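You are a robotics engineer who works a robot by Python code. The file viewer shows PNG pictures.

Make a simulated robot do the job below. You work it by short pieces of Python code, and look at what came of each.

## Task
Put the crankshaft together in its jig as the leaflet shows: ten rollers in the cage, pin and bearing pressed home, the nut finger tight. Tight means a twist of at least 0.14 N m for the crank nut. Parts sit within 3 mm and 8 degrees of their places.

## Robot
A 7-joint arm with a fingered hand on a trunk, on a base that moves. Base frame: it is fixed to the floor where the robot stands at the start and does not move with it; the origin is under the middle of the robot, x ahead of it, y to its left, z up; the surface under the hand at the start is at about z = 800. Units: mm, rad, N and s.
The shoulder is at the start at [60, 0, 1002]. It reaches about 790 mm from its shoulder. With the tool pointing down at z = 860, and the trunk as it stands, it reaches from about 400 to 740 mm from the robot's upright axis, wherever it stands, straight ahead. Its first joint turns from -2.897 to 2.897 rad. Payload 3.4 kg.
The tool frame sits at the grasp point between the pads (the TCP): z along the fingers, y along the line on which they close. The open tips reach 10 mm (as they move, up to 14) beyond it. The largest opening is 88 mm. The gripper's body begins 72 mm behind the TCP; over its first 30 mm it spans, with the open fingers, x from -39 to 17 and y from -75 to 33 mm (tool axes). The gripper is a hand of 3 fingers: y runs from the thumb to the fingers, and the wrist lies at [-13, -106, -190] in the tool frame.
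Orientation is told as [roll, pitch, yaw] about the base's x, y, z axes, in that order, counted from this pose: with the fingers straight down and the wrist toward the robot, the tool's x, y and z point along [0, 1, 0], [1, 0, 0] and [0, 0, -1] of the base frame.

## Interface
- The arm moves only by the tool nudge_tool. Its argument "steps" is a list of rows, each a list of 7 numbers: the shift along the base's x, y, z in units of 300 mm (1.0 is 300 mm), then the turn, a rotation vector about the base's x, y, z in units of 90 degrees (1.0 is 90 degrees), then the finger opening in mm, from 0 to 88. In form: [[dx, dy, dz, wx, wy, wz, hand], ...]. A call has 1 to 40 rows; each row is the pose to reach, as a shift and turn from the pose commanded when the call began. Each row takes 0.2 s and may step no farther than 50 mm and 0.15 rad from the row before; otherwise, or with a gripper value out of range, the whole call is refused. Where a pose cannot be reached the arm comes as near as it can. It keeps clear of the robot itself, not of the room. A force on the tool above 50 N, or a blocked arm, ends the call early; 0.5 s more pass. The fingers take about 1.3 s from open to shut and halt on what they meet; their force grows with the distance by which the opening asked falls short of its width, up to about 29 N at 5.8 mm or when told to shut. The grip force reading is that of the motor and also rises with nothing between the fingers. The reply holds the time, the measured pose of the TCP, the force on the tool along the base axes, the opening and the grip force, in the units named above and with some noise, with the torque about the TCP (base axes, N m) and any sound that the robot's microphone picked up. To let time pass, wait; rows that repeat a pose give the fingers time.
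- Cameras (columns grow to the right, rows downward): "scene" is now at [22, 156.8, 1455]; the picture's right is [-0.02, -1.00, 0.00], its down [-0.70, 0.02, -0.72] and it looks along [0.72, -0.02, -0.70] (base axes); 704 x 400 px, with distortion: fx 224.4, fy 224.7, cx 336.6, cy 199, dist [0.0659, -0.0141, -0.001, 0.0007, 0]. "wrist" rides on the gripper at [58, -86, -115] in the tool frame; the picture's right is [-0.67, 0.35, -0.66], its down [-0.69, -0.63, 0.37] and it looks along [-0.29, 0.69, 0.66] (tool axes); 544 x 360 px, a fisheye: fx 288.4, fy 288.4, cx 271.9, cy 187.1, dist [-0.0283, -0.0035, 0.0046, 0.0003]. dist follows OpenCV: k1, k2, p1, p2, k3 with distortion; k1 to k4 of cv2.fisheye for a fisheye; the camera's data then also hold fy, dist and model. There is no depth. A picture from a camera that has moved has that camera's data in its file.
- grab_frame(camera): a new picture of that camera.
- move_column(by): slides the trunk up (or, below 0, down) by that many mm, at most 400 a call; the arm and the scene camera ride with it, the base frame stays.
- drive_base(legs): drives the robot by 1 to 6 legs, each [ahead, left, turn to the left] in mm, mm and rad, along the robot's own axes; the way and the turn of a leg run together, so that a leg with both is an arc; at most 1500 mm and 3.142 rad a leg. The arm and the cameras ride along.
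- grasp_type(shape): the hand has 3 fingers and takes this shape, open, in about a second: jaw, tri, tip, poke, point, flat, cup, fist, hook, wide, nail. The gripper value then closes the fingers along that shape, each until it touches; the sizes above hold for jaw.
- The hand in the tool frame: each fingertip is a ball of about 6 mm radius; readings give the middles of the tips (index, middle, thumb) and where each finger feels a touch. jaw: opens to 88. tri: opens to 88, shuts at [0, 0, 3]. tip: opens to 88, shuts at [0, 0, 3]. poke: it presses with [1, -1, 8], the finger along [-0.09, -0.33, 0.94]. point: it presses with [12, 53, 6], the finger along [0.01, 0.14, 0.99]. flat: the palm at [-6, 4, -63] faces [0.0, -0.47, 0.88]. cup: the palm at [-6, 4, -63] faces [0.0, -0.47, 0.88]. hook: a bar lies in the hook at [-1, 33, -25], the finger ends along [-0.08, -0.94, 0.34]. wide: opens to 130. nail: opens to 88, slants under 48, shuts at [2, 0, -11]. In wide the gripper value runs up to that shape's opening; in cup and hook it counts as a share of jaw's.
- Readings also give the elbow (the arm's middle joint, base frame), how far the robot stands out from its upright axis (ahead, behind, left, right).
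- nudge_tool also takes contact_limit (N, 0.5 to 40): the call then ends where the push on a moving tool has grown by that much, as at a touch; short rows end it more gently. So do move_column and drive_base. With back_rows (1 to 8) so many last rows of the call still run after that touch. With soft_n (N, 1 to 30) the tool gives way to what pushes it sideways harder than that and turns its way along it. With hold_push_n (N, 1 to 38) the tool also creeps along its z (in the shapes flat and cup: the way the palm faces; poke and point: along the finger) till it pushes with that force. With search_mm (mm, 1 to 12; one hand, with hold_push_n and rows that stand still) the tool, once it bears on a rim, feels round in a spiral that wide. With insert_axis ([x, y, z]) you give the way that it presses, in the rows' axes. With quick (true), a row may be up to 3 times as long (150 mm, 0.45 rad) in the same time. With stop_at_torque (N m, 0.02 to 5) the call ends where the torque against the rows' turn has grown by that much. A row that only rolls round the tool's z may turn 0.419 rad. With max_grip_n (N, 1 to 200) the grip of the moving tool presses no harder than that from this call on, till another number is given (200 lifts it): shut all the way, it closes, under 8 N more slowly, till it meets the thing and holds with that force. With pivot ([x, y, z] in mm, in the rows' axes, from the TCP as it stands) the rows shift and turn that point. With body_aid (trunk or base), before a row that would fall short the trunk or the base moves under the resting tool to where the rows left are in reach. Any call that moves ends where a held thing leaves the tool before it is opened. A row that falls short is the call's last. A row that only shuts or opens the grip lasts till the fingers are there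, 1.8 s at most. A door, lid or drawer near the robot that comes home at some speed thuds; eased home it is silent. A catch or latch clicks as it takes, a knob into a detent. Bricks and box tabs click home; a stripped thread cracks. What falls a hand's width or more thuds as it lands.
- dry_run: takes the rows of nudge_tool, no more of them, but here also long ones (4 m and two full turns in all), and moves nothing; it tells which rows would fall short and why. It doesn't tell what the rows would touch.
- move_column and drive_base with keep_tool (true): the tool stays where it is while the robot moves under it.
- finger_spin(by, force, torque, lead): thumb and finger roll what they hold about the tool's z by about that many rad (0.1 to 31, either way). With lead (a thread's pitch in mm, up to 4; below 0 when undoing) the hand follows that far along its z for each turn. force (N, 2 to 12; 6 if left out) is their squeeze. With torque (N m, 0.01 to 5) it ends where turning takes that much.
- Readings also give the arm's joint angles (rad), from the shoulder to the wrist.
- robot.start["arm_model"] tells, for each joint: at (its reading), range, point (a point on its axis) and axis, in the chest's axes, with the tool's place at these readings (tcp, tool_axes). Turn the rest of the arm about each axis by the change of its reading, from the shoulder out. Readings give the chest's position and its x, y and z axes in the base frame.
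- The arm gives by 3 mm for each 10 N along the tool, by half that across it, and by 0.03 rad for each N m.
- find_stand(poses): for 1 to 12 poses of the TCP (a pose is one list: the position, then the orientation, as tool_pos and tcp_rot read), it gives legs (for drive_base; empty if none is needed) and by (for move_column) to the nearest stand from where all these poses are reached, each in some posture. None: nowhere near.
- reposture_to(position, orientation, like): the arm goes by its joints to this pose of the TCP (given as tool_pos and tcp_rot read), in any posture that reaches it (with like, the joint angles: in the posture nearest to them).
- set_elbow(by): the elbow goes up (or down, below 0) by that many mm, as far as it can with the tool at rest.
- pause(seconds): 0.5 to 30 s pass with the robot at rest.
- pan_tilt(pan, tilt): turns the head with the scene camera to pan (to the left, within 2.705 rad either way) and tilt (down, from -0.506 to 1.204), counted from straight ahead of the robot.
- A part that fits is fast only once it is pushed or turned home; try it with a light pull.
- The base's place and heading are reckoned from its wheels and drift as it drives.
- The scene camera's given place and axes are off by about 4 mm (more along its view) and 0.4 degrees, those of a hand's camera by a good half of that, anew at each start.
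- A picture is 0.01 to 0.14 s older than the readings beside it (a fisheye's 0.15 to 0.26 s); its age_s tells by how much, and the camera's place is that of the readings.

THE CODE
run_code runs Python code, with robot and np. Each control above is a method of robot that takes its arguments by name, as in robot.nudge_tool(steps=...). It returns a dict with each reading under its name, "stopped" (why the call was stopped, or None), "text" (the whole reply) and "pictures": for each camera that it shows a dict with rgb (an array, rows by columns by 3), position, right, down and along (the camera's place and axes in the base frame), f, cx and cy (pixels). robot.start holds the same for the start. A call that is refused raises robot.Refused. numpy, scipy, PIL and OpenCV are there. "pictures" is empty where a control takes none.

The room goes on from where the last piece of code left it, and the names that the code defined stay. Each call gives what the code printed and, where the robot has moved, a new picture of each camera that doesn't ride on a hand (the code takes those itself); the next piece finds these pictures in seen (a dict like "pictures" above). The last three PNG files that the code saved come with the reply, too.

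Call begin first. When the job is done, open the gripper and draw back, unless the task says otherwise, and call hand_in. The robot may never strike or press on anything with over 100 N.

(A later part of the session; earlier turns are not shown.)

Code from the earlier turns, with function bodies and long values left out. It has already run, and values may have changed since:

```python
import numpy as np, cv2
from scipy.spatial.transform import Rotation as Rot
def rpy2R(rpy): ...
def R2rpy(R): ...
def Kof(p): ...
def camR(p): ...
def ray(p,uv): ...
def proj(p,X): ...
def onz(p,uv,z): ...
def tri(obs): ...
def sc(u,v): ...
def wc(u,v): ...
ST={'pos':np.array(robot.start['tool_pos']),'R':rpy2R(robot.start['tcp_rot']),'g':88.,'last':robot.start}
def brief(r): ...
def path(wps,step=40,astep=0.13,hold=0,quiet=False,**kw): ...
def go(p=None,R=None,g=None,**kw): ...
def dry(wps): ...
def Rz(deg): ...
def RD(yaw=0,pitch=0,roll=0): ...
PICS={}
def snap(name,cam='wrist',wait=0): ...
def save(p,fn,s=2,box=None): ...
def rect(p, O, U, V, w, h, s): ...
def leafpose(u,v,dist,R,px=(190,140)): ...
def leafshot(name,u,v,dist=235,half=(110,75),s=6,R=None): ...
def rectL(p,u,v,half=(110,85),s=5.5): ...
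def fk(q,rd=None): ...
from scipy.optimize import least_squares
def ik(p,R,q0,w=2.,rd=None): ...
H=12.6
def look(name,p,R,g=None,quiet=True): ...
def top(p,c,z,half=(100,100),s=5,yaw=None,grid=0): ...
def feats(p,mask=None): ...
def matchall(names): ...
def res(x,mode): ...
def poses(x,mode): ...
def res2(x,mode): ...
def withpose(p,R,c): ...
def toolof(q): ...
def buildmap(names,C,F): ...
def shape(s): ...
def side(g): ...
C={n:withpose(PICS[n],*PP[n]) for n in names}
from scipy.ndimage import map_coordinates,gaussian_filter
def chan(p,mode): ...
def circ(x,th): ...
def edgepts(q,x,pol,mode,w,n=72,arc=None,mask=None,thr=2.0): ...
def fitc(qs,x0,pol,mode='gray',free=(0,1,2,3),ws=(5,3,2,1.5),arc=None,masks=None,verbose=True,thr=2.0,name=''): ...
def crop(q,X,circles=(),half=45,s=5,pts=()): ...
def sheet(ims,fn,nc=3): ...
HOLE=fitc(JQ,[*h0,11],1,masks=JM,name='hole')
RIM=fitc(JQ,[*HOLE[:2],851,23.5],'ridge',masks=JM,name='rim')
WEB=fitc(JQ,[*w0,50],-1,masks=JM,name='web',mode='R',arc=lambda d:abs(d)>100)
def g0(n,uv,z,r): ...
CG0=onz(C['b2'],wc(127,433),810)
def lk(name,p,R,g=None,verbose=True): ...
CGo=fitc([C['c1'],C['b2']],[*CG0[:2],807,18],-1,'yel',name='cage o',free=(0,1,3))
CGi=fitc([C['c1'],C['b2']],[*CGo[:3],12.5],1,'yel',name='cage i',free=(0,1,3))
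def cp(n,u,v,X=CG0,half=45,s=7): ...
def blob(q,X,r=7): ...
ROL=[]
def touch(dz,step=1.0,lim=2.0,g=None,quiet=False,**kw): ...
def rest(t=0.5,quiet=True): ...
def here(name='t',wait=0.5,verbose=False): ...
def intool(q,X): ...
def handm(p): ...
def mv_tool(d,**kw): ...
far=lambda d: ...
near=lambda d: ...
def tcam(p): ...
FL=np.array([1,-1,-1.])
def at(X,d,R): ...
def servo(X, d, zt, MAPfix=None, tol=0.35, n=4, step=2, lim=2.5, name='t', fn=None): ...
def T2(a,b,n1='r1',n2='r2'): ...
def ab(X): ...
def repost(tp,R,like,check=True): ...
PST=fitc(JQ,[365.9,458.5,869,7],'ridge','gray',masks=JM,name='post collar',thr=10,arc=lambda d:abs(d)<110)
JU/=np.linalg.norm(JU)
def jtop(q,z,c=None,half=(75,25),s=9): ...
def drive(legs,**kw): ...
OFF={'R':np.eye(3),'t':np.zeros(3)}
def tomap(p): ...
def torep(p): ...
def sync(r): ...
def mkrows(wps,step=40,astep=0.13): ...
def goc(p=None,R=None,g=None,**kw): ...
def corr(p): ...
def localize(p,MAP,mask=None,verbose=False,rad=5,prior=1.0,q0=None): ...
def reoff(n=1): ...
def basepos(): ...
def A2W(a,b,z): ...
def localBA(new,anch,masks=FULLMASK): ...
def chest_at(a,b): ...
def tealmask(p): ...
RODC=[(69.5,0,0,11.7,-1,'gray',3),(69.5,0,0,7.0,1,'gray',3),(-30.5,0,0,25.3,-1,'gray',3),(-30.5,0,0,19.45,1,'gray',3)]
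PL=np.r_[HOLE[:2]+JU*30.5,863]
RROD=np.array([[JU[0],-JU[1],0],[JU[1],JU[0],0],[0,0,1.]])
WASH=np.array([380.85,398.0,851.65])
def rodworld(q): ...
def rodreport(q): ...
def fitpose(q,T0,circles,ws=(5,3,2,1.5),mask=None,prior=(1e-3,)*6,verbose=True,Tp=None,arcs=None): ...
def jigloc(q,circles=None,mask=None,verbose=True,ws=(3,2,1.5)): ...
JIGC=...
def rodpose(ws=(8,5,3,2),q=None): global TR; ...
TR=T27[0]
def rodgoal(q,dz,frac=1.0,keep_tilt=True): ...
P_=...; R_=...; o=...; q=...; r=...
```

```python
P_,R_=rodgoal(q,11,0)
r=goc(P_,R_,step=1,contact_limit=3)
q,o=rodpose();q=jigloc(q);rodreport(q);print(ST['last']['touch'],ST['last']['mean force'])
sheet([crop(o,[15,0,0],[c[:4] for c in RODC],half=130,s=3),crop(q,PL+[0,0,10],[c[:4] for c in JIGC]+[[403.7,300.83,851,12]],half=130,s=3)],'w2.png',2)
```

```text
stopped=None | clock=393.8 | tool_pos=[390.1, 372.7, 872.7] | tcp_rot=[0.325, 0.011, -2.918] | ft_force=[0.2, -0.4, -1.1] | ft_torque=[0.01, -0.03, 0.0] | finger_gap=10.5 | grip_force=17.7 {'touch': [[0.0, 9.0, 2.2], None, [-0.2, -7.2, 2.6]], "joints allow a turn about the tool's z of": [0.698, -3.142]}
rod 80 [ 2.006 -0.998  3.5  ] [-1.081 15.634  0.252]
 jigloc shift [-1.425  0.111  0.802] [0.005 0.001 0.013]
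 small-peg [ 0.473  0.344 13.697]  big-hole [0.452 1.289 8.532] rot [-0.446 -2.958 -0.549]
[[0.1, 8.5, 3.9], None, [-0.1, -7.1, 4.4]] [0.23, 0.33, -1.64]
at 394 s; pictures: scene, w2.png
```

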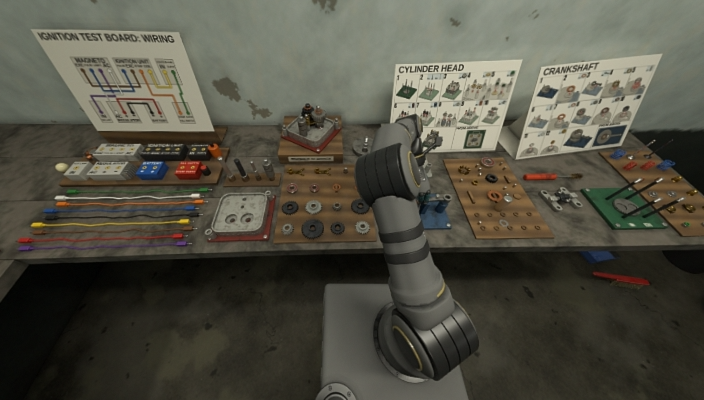

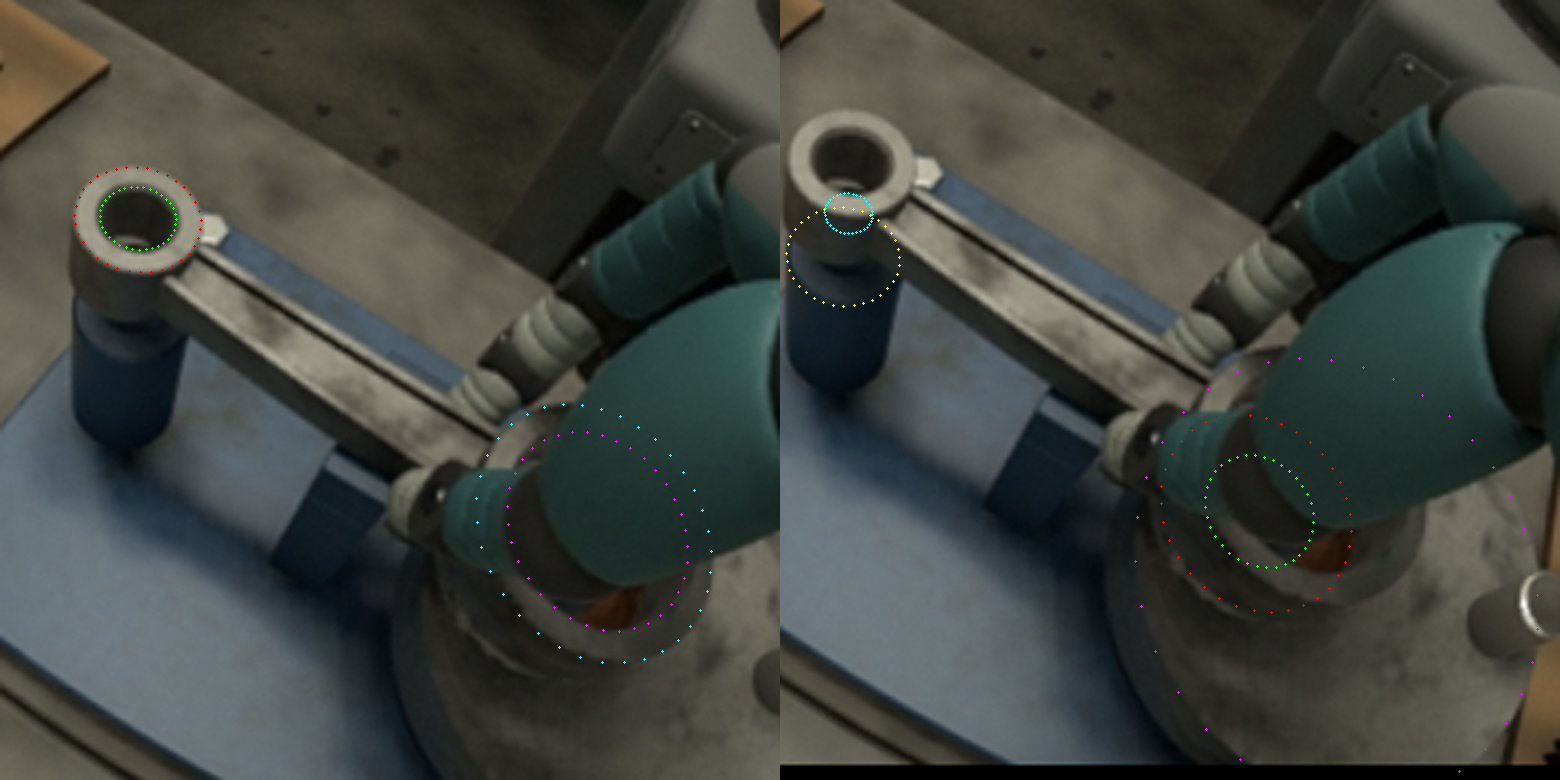

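```python
def rodreport(q):
    Rw,tw=rodworld(q);s=tw+Rw@[69.5,0,-15.7];b=tw+Rw@[-30.5,0,-15.7]
    es=RROD.T@(s-[403.7,300.83,851.6]);eb=RROD.T@(b-[*HOLE[:2],851.6])
    print(' small bottom-peg',es,' big bottom-hole',eb,'rot',np.degrees(Rot.from_matrix(RROD.T@Rw).as_rotvec()));return es,eb
es,eb=rodreport(q)
c=ST['pos']-RROD@[es[0],0.6,0]
wp=[(c,None,None)]+[(c+RROD@[0.8*np.cos(a),0.8*np.sin(a),0],None,None) for a in np.arange(0,6.3,1.05)]+[(c,None,None)]
r=path(wp,step=1,contact_limit=4)
q,o=rodpose();q=jigloc(q);es,eb=rodreport(q);print(ST['last']['touch'],ST['last']['mean force'])
sheet([crop(o,[69,0,-8],[c[:4] for c in RODC],half=45,s=8),crop(q,[403.7,300.83,865],[[403.7,300.83,865,6.5],[403.7,300.83,851,12]],half=45,s=8)],'w2.png',2)
```

```text
small bottom-peg [ 1.282  0.218 13.718]  big bottom-hole [1.261 1.163 8.554] rot [-0.446 -2.958 -0.549]
stopped=None | clock=396.4 | tool_pos=[388.1, 372.7, 873.4] | tcp_rot=[0.325, 0.011, -2.918] | ft_force=[-0.3, 0.7, -2.7] | ft_torque=[0.03, -0.03, -0.02] | finger_gap=10.5 | grip_force=17.7 {'touch': [[0.2, 8.5, 2.6], None, [0.4, -7.0, 3.7]], "joints allow a turn about the tool's z of": [0.698, -3.142]}
rod 89 [ 2.137 -1.172  3.934] [-0.736 16.815  0.983]
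 jigloc shift [ 0.953  1.075 -0.446] [-0.003 -0.001 -0.007]
 small bottom-peg [-0.84   2.252 11.671]  big bottom-hole [-0.949  1.82   8.547] rot [-0.242 -1.791  0.248]
[[0.1, 9.3, 3.8], None, [-0.8, -6.8, 2.9]] [-0.19, -0.01, -1.73]
at 397 s; pictures: scene, w2.png
```

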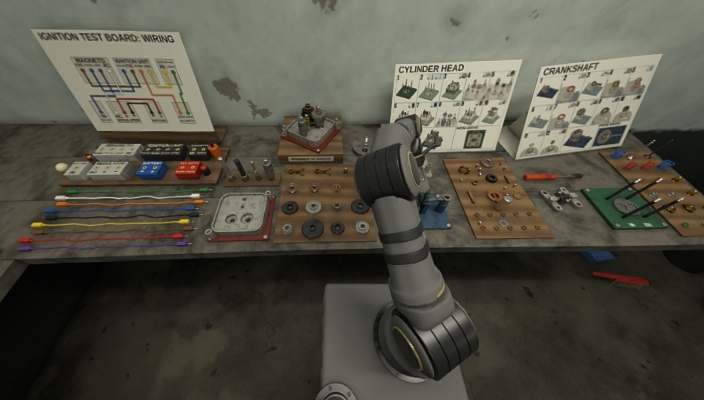

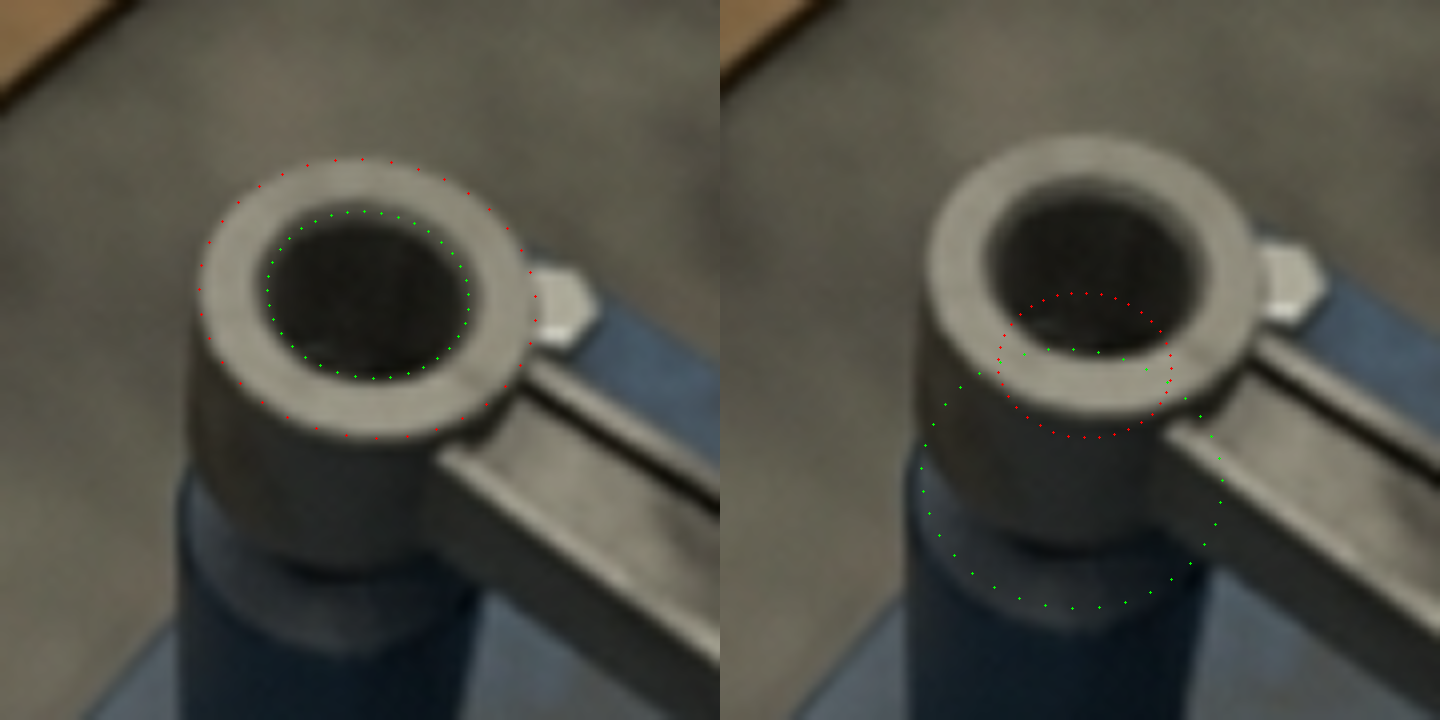

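```python
JIGR=[(403.7,300.83,851.2,11.9,-1,'gray',5,lambda d:abs(d)<75),(*WEB,-1,'R',10,lambda d:abs(d)<70),(*PST,'ridge','gray',20,lambda d:abs(d)<80)]
q=corr(PICS['t']);q=jigloc(q,JIGR,ws=(4,3,2,1.5));es,eb=rodreport(q)
sheet([crop(q,[403.7,300.83,865],[[403.7,300.83,865,6.5],[403.7,300.83,851.2,11.9]],half=45,s=8),crop(q,[*WEB[:2],850],[WEB,PST,RIM],half=90,s=4)],'w2.png',2)
```

```text
jigloc shift [-0.443  0.426  0.632] [-0.009 -0.    -0.028]
 small bottom-peg [-0.532  0.77  12.742]  big bottom-hole [-0.641  0.301  9.627] rot [-0.24  -1.786  0.269]
at 397 s; pictures: w2.png
```

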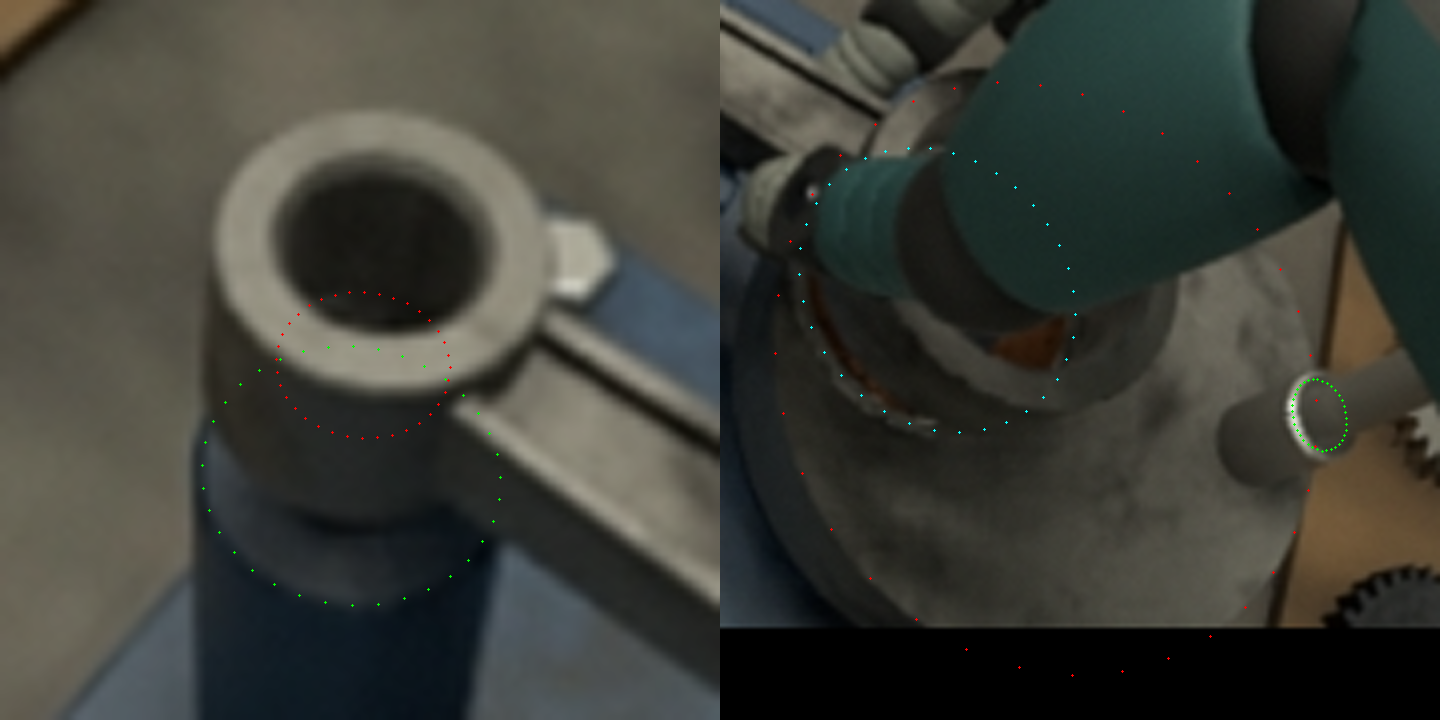

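```python
def rstep(d,lim=4,step=0.8):
    r=go(ST['pos']+RROD@np.array(d,float),step=step,contact_limit=lim,quiet=True)
    q,o=rodpose();q=jigloc(q,JIGR,ws=(4,3,2,1.5));es,eb=rodreport(q);print(ST['last']['touch'],ST['last']['mean force']);return q,o,es,eb
q,o,es,eb=rstep([0.4,-0.4,-3])
sheet([crop(o,[15,0,0],[c[:4] for c in RODC],half=130,s=3),crop(q,[403.7,300.83,865],[[403.7,300.83,865,6.5],[403.7,300.83,851.2,11.9]],half=39,s=10)],'w2.png',2)
```

```text
rod 87 [ 1.976 -1.257  4.298] [-1.384 14.774  0.89 ]
 jigloc shift [-1.581 -0.229  0.165] [-0.001  0.    -0.012]
 small bottom-peg [-0.922 -0.519 11.647]  big bottom-hole [-0.853 -0.763  4.904] rot [-0.901 -3.868  0.113]
[[0.6, 9.3, 2.0], None, [0.1, -6.7, 3.2]] [0.07, -0.14, -1.85]
at 399 s; pictures: scene, w2.png
```

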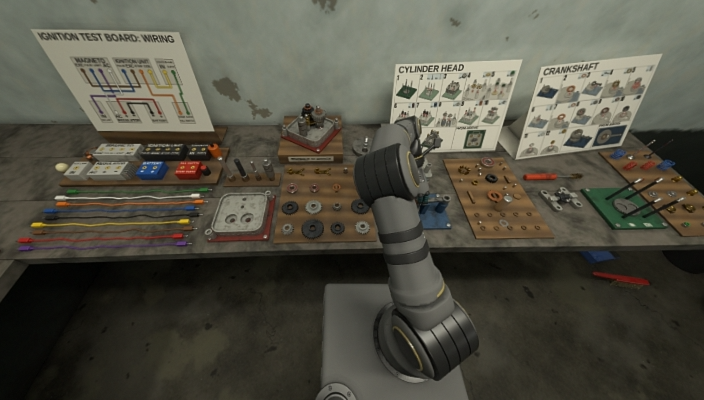

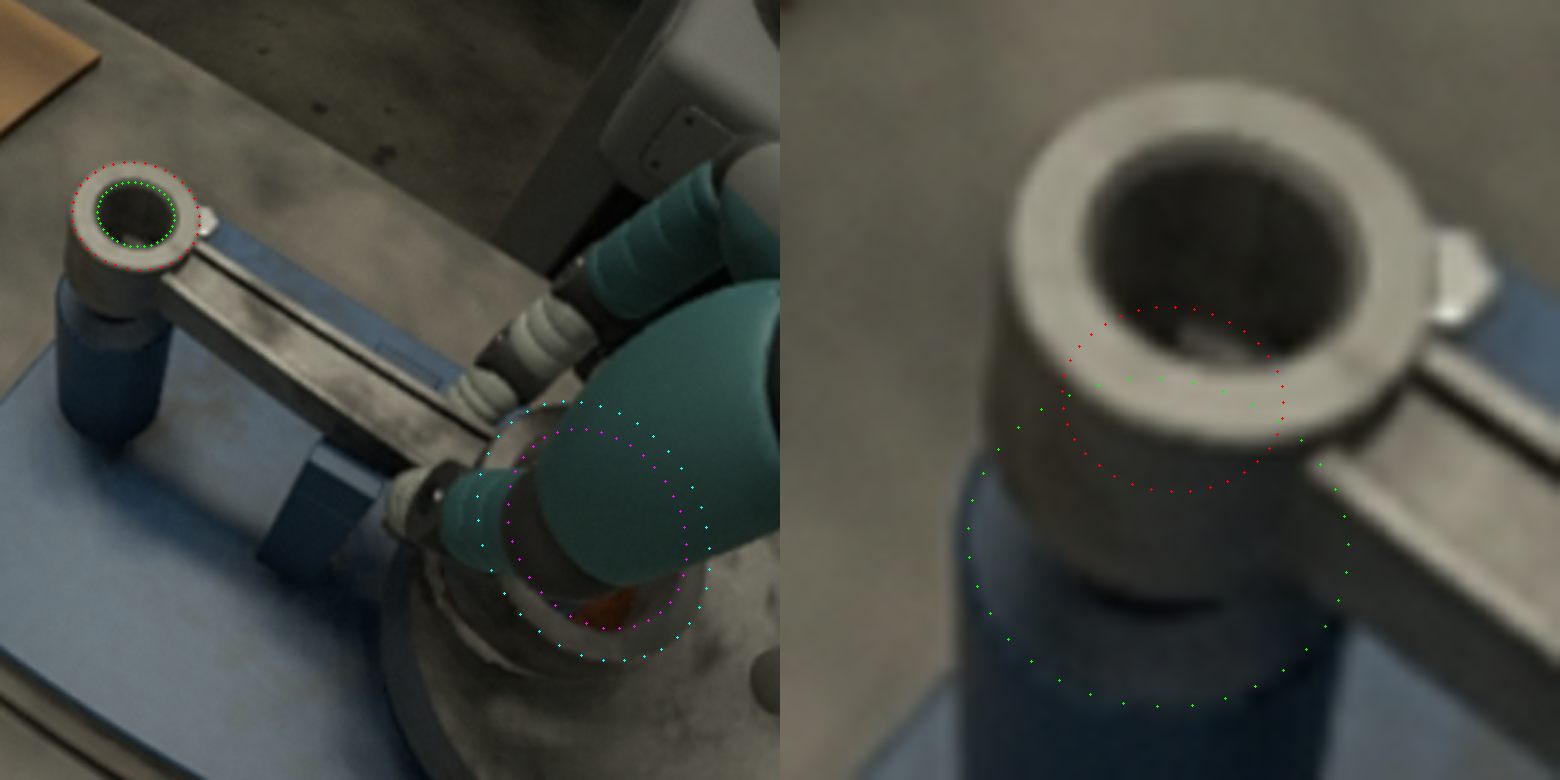

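```python
q,o,es,eb=rstep([0.9,0.4,0])
q,o,es,eb=rstep([-es[0]*0.7,-eb[1]*0.5,-2.5])
sheet([crop(o,[15,0,0],[c[:4] for c in RODC],half=130,s=3),crop(q,[403.7,300.83,865],[[403.7,300.83,865,6.5],[403.7,300.83,851.2,11.9]],half=39,s=10)],'w2.png',2)
```

```text
rod 88 [ 2.052 -1.089  4.146] [-1.314 15.226  0.741]
 jigloc shift [-1.698  0.032  0.237] [-0.002 -0.    -0.009]
 small bottom-peg [-0.236 -0.46  11.008]  big bottom-hole [-0.222 -0.402  5.136] rot [-0.776 -3.366 -0.052]
[[0.7, 8.9, 3.0], None, [0.1, -6.6, 2.9]] [-0.14, -0.02, -1.64]
rod 71 [ 2.235 -0.709  3.949] [-0.551 18.079  0.362]
 jigloc shift [-1.786  0.424  0.474] [-0.004 -0.001 -0.007]
 small bottom-peg [-0.553 -0.228  5.54 ]  big bottom-hole [-0.706  0.325  4.581] rot [ 0.035 -0.55  -0.313]
[[0.0, 8.5, 3.5], None, [-0.6, -7.7, 3.1]] [0.06, -0.49, -2.04]
at 402 s; pictures: scene, w2.png
```

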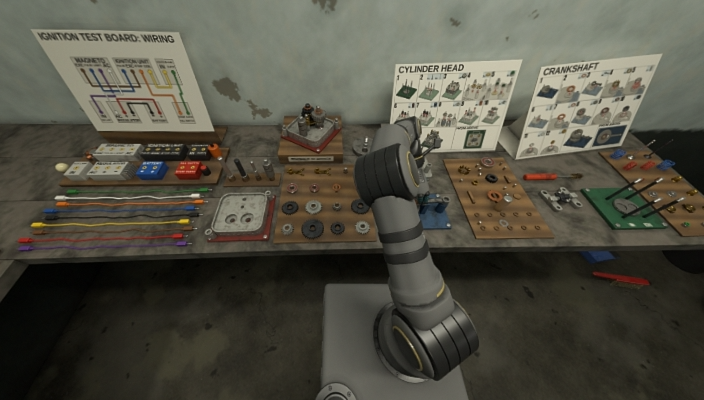

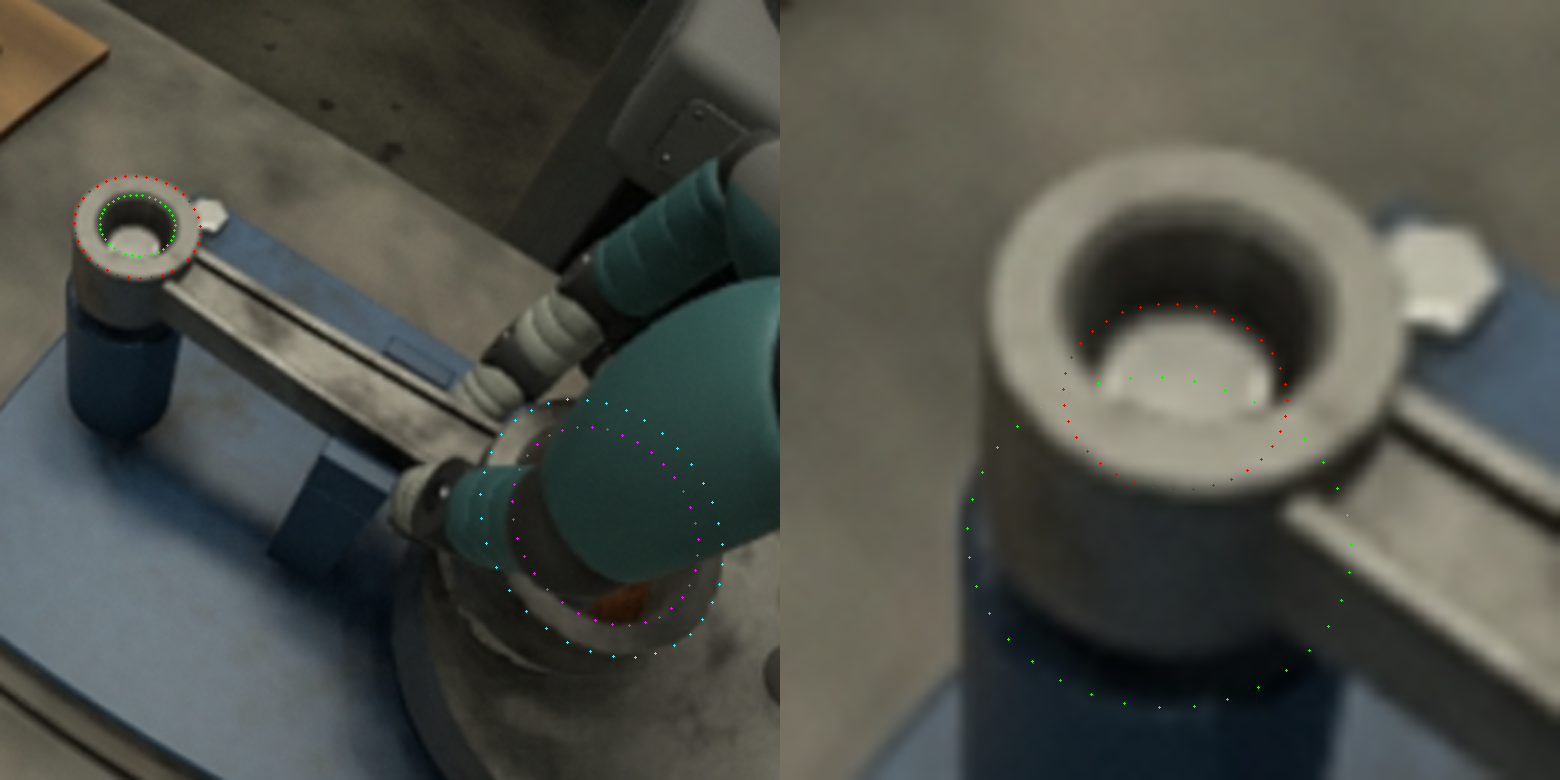

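```python
q,o,es,eb=rstep([0.2,-0.2,-6],lim=4,step=0.7)
print(ST['last']['ft_force'],ST['last']['ft_torque'])
sheet([crop(o,[15,0,0],[c[:4] for c in RODC],half=130,s=3),crop(q,[403.7,300.83,865],[[403.7,300.83,865,6.5],[403.7,300.83,851.2,11.9]],half=39,s=10)],'w2.png',2)
```

```text
rod 97 [ 2.329 -1.355  4.179] [-1.28  18.305  1.025]
 jigloc shift [-1.494 -0.208  0.405] [-0.007 -0.    -0.022]
 small bottom-peg [-0.705  0.054 -0.019]  big bottom-hole [-0.862 -0.35  -0.539] rot [-0.798 -0.3    0.233]
[[-0.2, 10.0, 3.5], None, [-0.5, -7.1, 1.7]] [-0.95, -1.28, 0.05]
[-1.3, -0.6, 0.5] [-0.01, 0.01, -0.02]
at 404 s; pictures: scene, w2.png
```

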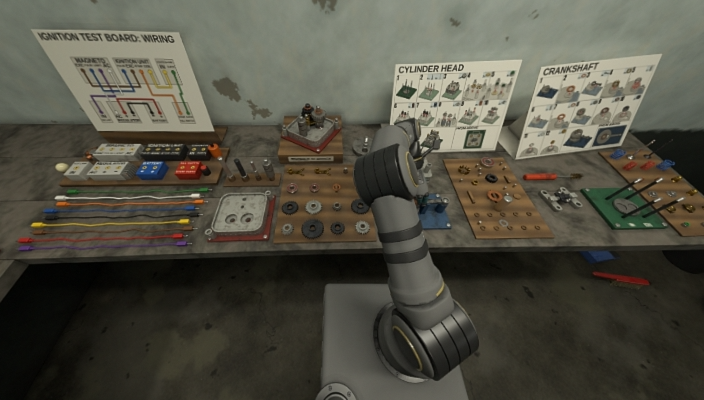

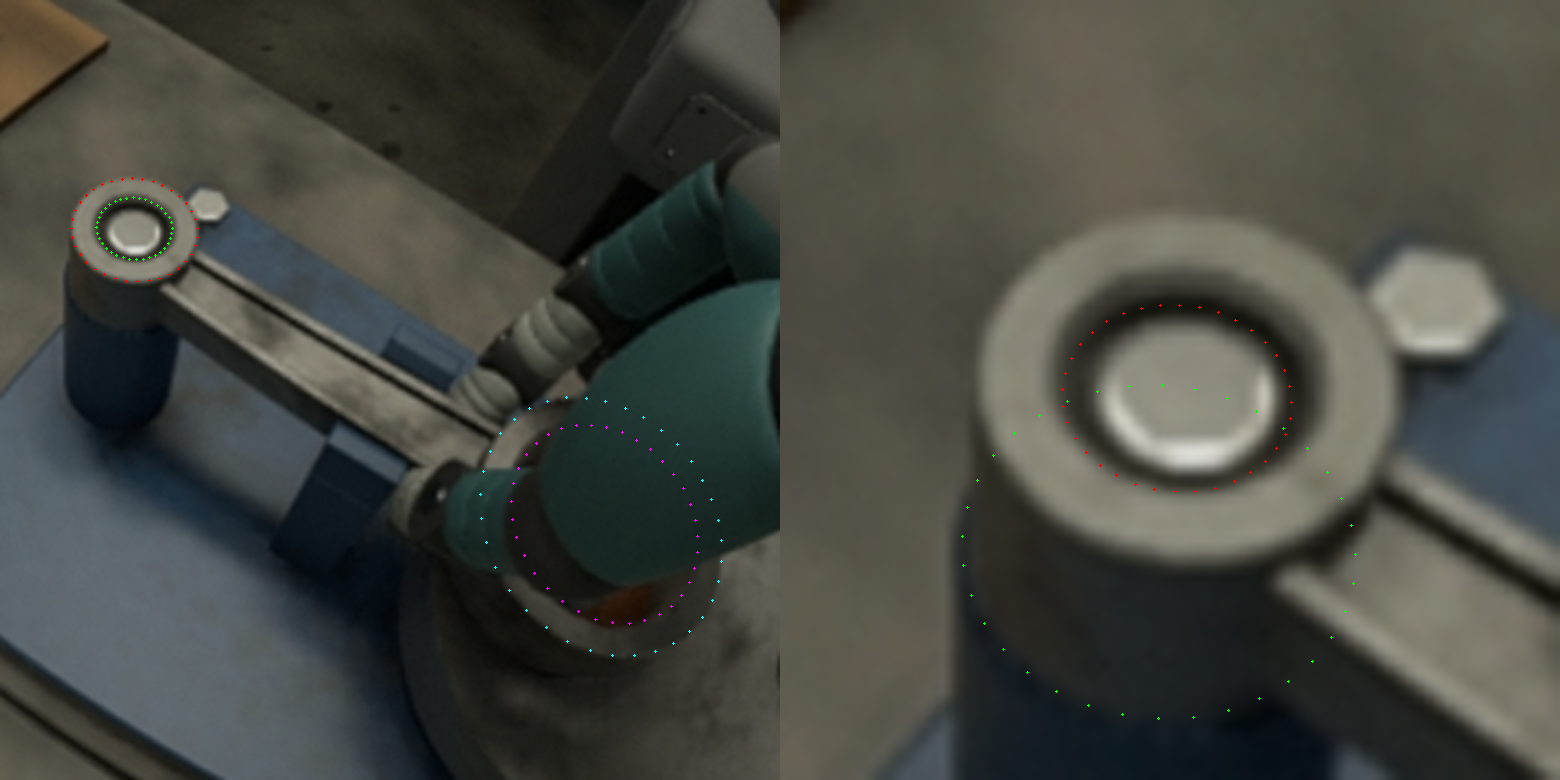

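```python
r=go(g=26,hold=2)
r=go(ST['pos']+[0,0,25],step=3,contact_limit=4)
r=path([(ST['pos']+[0,0,60],None,None),(A2W(480,320,960),RD(H-120),None),(A2W(510,330,960),RD(H-60),None),(A2W(500,280,950),RD(H,15),None)],quiet=True)
print(ST['last']['joint angles'])
drive([[-10,-195,0]])
goc(A2W(505,265,935),RD(H,15),quiet=True);reoff()
qa=lk('p4',A2W(505,270,930),RD(H,15));qb=lk('p5',A2W(460,290,905),RD(H));qc=lk('p6',A2W(470,300,915),RD(H+45,0));print(ST['last']['joint angles'])
BIi=fitc([qa,qb,qc],[*HOLE[:2],867.3,19.45],1,name='big i',thr=3);BIo=fitc([qa,qb,qc],[*HOLE[:2],867.3,25.3],0,name='big o',thr=3)
w=fitc([qa,qb,qc],[*WASH,12.35],1,'red',name='washer i',thr=5)
print('big end offset',RROD.T@(BIi[:3]-HOLE[:3]),RROD.T@(w[:3]-HOLE[:3]))
sheet([crop(x,BIi,[BIi,BIo,w],half=60,s=4) for x in(qa,qb,qc)],'w1.png',3);save(qa,'w2.png')
```

```text
stopped=None | clock=405.8 | tool_pos=[390.0, 373.0, 861.6] | tcp_rot=[0.325, 0.011, -2.918] | ft_force=[-0.3, 0.0, 1.2] | ft_torque=[-0.03, 0.01, 0.0] | finger_gap=25.8 | grip_force=0.1 {'mean force': [-0.4, -0.35, 0.13], "joints allow a turn about the tool's z of": [0.698, -3.142]}
stopped=None | clock=408.0 | tool_pos=[389.6, 372.7, 886.3] | tcp_rot=[0.325, 0.013, -2.916] | ft_force=[0.8, 1.2, -0.8] | ft_torque=[0.0, 0.03, 0.01] | finger_gap=25.8 | grip_force=0.0 {"joints allow a turn about the tool's z of": [0.698, -3.142]}
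[-0.33, 0.155, -0.705, 1.871, 0.333, 0.81, -0.55]
stopped=None | clock=416.2 | tool_pos=[459.3, 188.7, 949.4] | tcp_rot=[0.004, 0.255, 0.22] | ft_force=[0.3, 0.1, -0.5] | ft_torque=[-0.04, 0.02, -0.01] | finger_gap=25.8 | grip_force=0.0 
base a,b,h [ 32.794 182.831  12.029]
!! far from the aim [435.03 368.78 935.  ] [434.63  375.959 934.5  ] None
loc 709 [-0.399 -0.124 -1.162 -0.409  0.21   0.189] 0.13
loc 720 [ 0.052 -0.095  0.016 -0.011 -0.011 -0.038] 0.12
OFF yaw mrad -1.2 shift at tool [-0.011 -2.262  0.181]
loc 762 [ 0.034  1.169  1.391 -0.397  0.063 -0.029] 0.12
!! far from the aim [385.66  383.362 905.   ] [386.091 377.596 909.   ] None
loc 575 [-0.092 -0.179  0.448  0.128 -0.176 -0.936] 0.13
loc 137 [ 0.001 -0.455  1.655  0.717 -0.267  0.372] 0.27
[-1.887, -0.241, -1.696, 2.169, 0.325, 0.442, -0.934]
big i [381.321 398.308 867.375  20.297] n 202 med 0.21
big o [381.492 398.219 867.135  25.121] n 204 med 0.24
washer i [381.155 398.17  851.324  12.258] n 193 med 0.12
big end offset [-0.17   0.765 17.495] [-0.074  0.573  1.444]
at 423 s; pictures: scene, w1.png, w2.png
```

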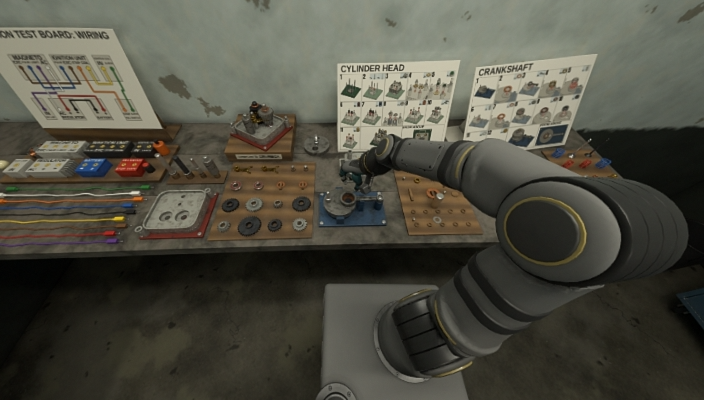

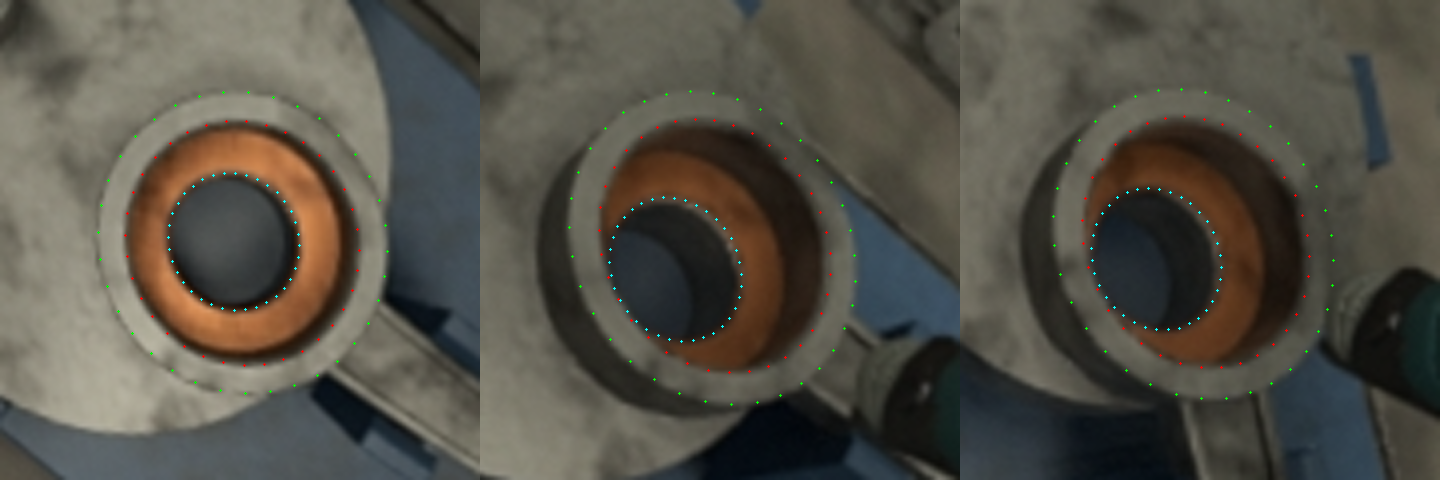

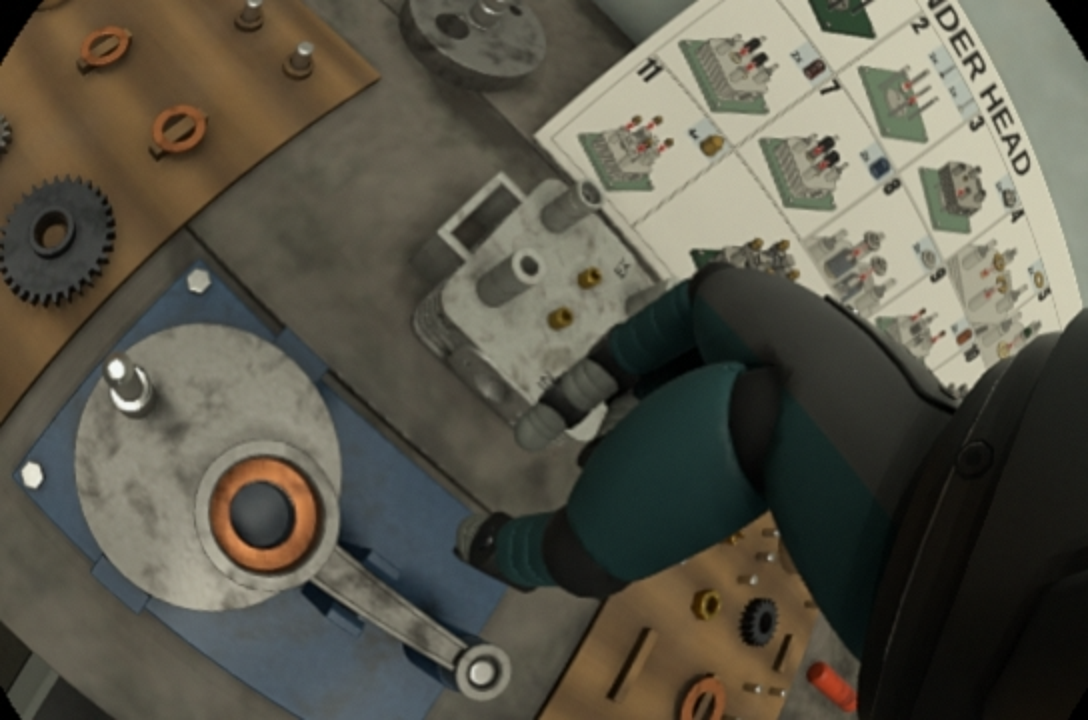

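```python
def repost(tp,R,like,check=False):
    tp=torep(tp);R=OFF['R'].T@R
    q0=np.array(ST['last']['joint angles']);q1,e=ik(np.array(tp,float),R,like)
    P=np.array([fk(q0+(q1-q0)*t)[0] for t in np.linspace(0,1,21)]);am=max(ab(x)[0] for x in P);print('q1',q1,round(e,2),'zmin',P[:,2].min(),'a max',am)
    if check or P[:,2].min()<950 or am>740:print('not moved');return
    r=robot.reposture_to(position=[float(x) for x in tp],orientation=[float(x) for x in R2rpy(R)],like=[float(x) for x in q1]);brief(r);sync(r);print(r['joint angles']);return r
goc(A2W(520,240,1020),RD(H),quiet=True)
drive([[-33,-10,0]])
r=robot.move_column(by=60);sync(r)
repost(A2W(540,200,1060),RD(H),[0,0.2,0,1.8,0,0.6,0])
goc(A2W(540,200,950),RD(H),quiet=True);reoff();print(basepos(),ST['last']['joint angles'])
for X in[np.r_[HOLE[:2],880],ROL[4],ROL[9],CG0]:
    print(ik(torep(X),RD(H),ST['last']['joint angles']))
```

```text
stopped=None | clock=426.9 | tool_pos=[424.9, 332.8, 1017.3] | tcp_rot=[-0.002, 0.004, 0.218] | ft_force=[-0.7, 0.0, -0.6] | ft_torque=[0.0, 0.0, -0.03] | finger_gap=25.8 | grip_force=0.0 
base a,b,h [  0.435 180.046  12.078]
q1 [-0.027  0.129  0.01   1.767 -0.03   0.6    0.045] 0.0 zmin 1059.9995199642449 a max 540.5909699151771
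stopped=None | clock=430.3 | tool_pos=[483.6, 314.7, 1059.8] | tcp_rot=[-0.002, 0.0, 0.222] | ft_force=[-0.8, -0.5, -0.1] | ft_torque=[0.01, -0.01, 0.01] | finger_gap=25.8 | grip_force=0.0 
[-0.035, 0.134, -0.002, 1.759, -0.026, 0.604, 0.042]
loc 733 [ 0.167 -0.116 -1.597  0.5   -0.647  0.142] 0.15
loc 754 [-0.002 -0.053  0.048 -0.    -0.02  -0.023] 0.15
OFF yaw mrad -2.7 shift at tool [ 0.374 -3.115  0.129]
[  0.78  179.978  11.989] [-0.04, 0.284, -0.01, 1.95, -0.044, 0.262, 0.061]
(array([-0.448,  0.28 , -0.061,  2.242, -1.506,  0.212,  1.824]), np.float64(0.5377104804910346))
(array([ 0.585,  1.289,  0.29 ,  0.722,  0.114,  0.591, -0.668]), np.float64(0.14882867327717292))
(array([ 0.439,  0.374,  0.09 ,  2.442, -0.601, -0.339,  0.259]), np.float64(0.07716624507577598))
(array([ 0.433,  0.964,  0.277,  1.384, -0.086,  0.196, -0.274]), np.float64(0.05524315294298146))
at 432 s; pictures: scene
```

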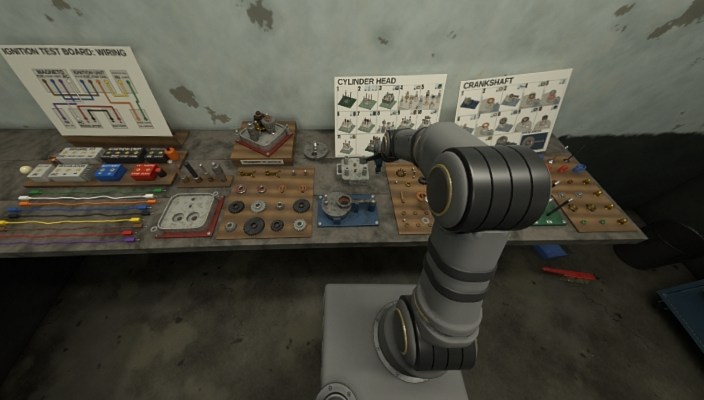

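```python
r=robot.move_column(by=-50);sync(r)
goc(A2W(560,150,930),RD(H),quiet=True);reoff()
qa=lk('c5',[CG0[0]+40,CG0[1]-15,880],RD(H,15),48)
def teeth(x,ang,z):
    a=np.radians(ang+36*np.arange(10));return np.c_[x[0]+15.85*np.cos(a),x[1]+15.85*np.sin(a),np.full(10,z)]
def teethscore(q,x,ang,z,g):
    a=np.radians(ang+36*np.arange(10))[:,None];rr=np.linspace(13.6,18.1,6)[None]
    def s(off):
        P=np.stack([x[0]+rr*np.cos(a)-off*np.sin(a),x[1]+rr*np.sin(a)+off*np.cos(a),z+0*rr*a],-1);uv=proj(q,P)
        return map_coordinates(g,[uv[...,1],uv[...,0]],order=1)
    return (s(0)-0.5*(s(1.6)+s(-1.6))).mean(1)
def fitteeth(qs,x,ang,z,free=(0,1,2),verbose=True):
    from scipy.optimize import minimize
    G=[gaussian_filter(q['rgb'][...,:2].astype(float).mean(2)-0.6*q['rgb'][...,2],0.5) for q in qs];v=np.array([x[0],x[1],ang,z],float);free=list(free)
    def f(y):
        u=v.copy();u[free]+=y*np.array([1,1,3,1])[free];return -sum(np.tanh(teethscore(q,u[:2],u[2],u[3],g)/25).sum() for q,g in zip(qs,G))
    s=minimize(f,np.zeros(len(free)),method='Nelder-Mead',options=dict(initial_simplex=np.vstack([np.zeros(len(free)),0.6*np.eye(len(free))]),xatol=0.01,fatol=1e-3))
    v[free]+=s.x*np.array([1,1,3,1])[free]
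    if verbose:print('teeth',v,round(-s.fun,2))
    return v
CGo=fitc([qa],CGo,-1,'yel',name='cage o',free=(0,1));CGi=fitc([qa],CGi,1,'yel',name='cage i',free=(0,1))
fitteeth([C['c1'],C['c2'],C['c4']],CGo,13.4,817.6,free=(0,1,2,3))
v=fitteeth([qa],CGo,13.4,817.6)
sheet([crop(qa,CGo,[CGo,CGi],half=45,s=8,pts=teeth(v,v[2],817.6))],'w1.png',1);save(qa,'w2.png')
```

```text
loc 611 [ 1.041 -0.434  0.746 -0.491  0.507  0.481] 0.19
loc 638 [ 0.008  0.059  0.147  0.005 -0.048  0.023] 0.18
OFF yaw mrad -1.9 shift at tool [-0.158 -2.54   0.501]
loc 355 [-0.495  0.675  3.957  0.512  0.346  0.584] 0.28
cage o [602.239 205.616 807.     18.786] n 65 med 0.13
cage i [602.25  205.612 807.     12.882] n 70 med 0.16
teeth [602.123 205.729  13.168 818.072] 18.04
teeth [602.161 205.561  13.13  817.6  ] 7.11
at 437 s; pictures: scene, w1.png, w2.png
```

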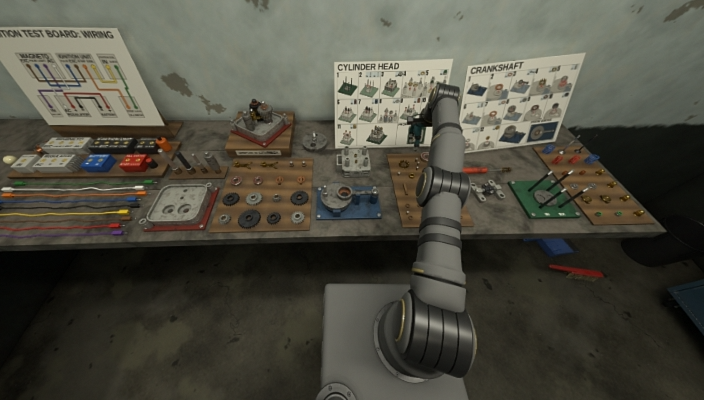

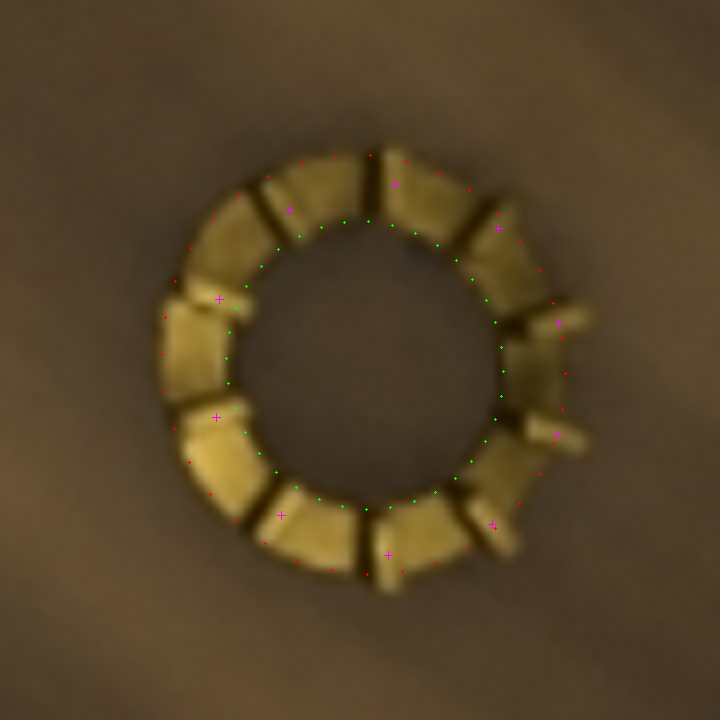

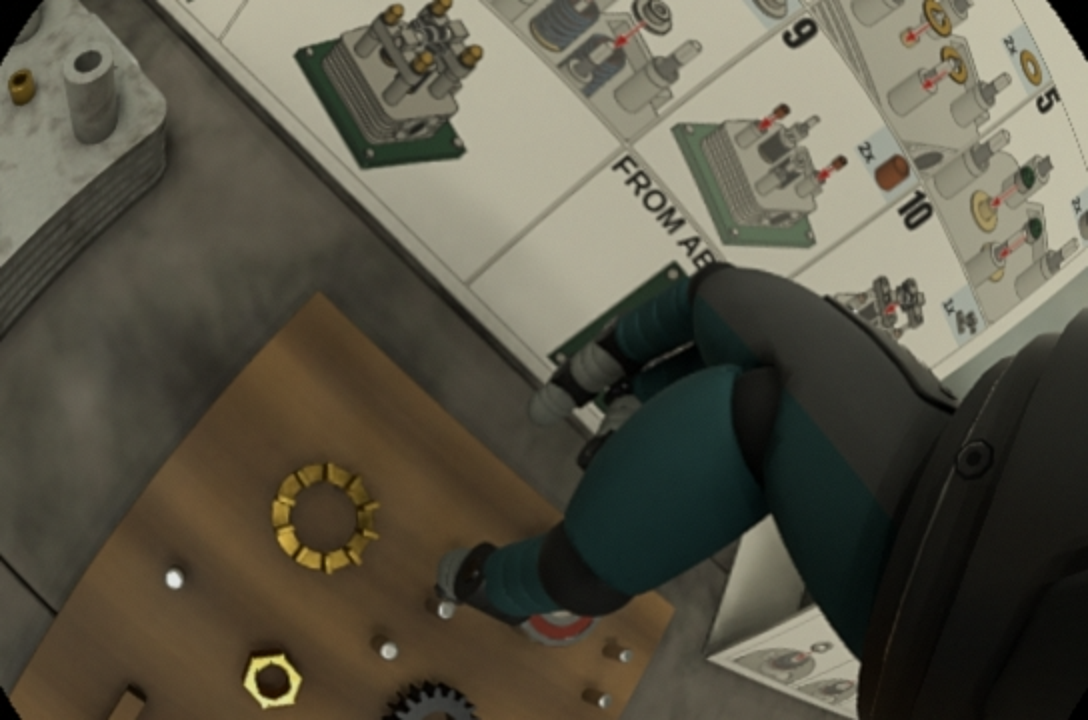

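```python
CG=np.array([602.2,205.62,818.0]);Rc=RD(-4.85)
goc(CG+[0,0,25],Rc,46,quiet=True)
q=servo(CG,np.array([0,-0.0,0]),818.3,tol=0.5,n=4,step=3)
v=fitteeth([q],CG,13.15,818.0);print(intool(q,[*v[:2],818]),ST['last']['fingertips'])
im0=crop(q,CG,half=50,s=7,pts=teeth(v,v[2],818))
r=go(g=15,max_grip_n=4,hold=3);print(r['fingertips'])
q=here('g1');v=fitteeth([q],CG,13.15,818.0);print(intool(q,[*v[:2],818]))
sheet([im0,crop(q,CG,half=50,s=7,pts=teeth(v,v[2],818))],'w1.png',2)
```

```text
servo err [  2.1    -2.564 -26.307]
 servo err [ 1.143 -0.954  0.618]
 servo err [ 0.758  0.506 -0.193]
 servo err [-0.609 -0.039  0.365]
 servo end [ 0.337 -0.368 -1.265]
teeth [602.124 205.722  13.352 818.   ] 4.04
[-0.247  0.273  1.566] [[0.2, 28.7, 3.3], [-6.8, -3.0, -38.9], [0.2, -29.7, 2.8]]
stopped=None | clock=446.7 | tool_pos=[600.8, 208.6, 820.9] | tcp_rot=[0.002, -0.006, -0.084] | ft_force=[-0.5, 0.2, -0.4] | ft_torque=[0.0, -0.01, 0.0] | finger_gap=22.6 | grip_force=4.3 {'mean force': [-0.09, 0.09, 0.13], 'touch': [[0.1, 13.4, 2.9], None, [0.1, -16.4, 2.7]], "joints allow a turn about the tool's z of": [1.396, -1.396]}
[[1.2, 13.9, 3.1], [-8.0, -1.8, -45.2], [-0.2, -18.0, 2.0]]
teeth [600.161 205.052  15.824 818.   ] 1.32
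[-1.096 -1.655  1.568]
at 447 s; pictures: scene, w1.png
```

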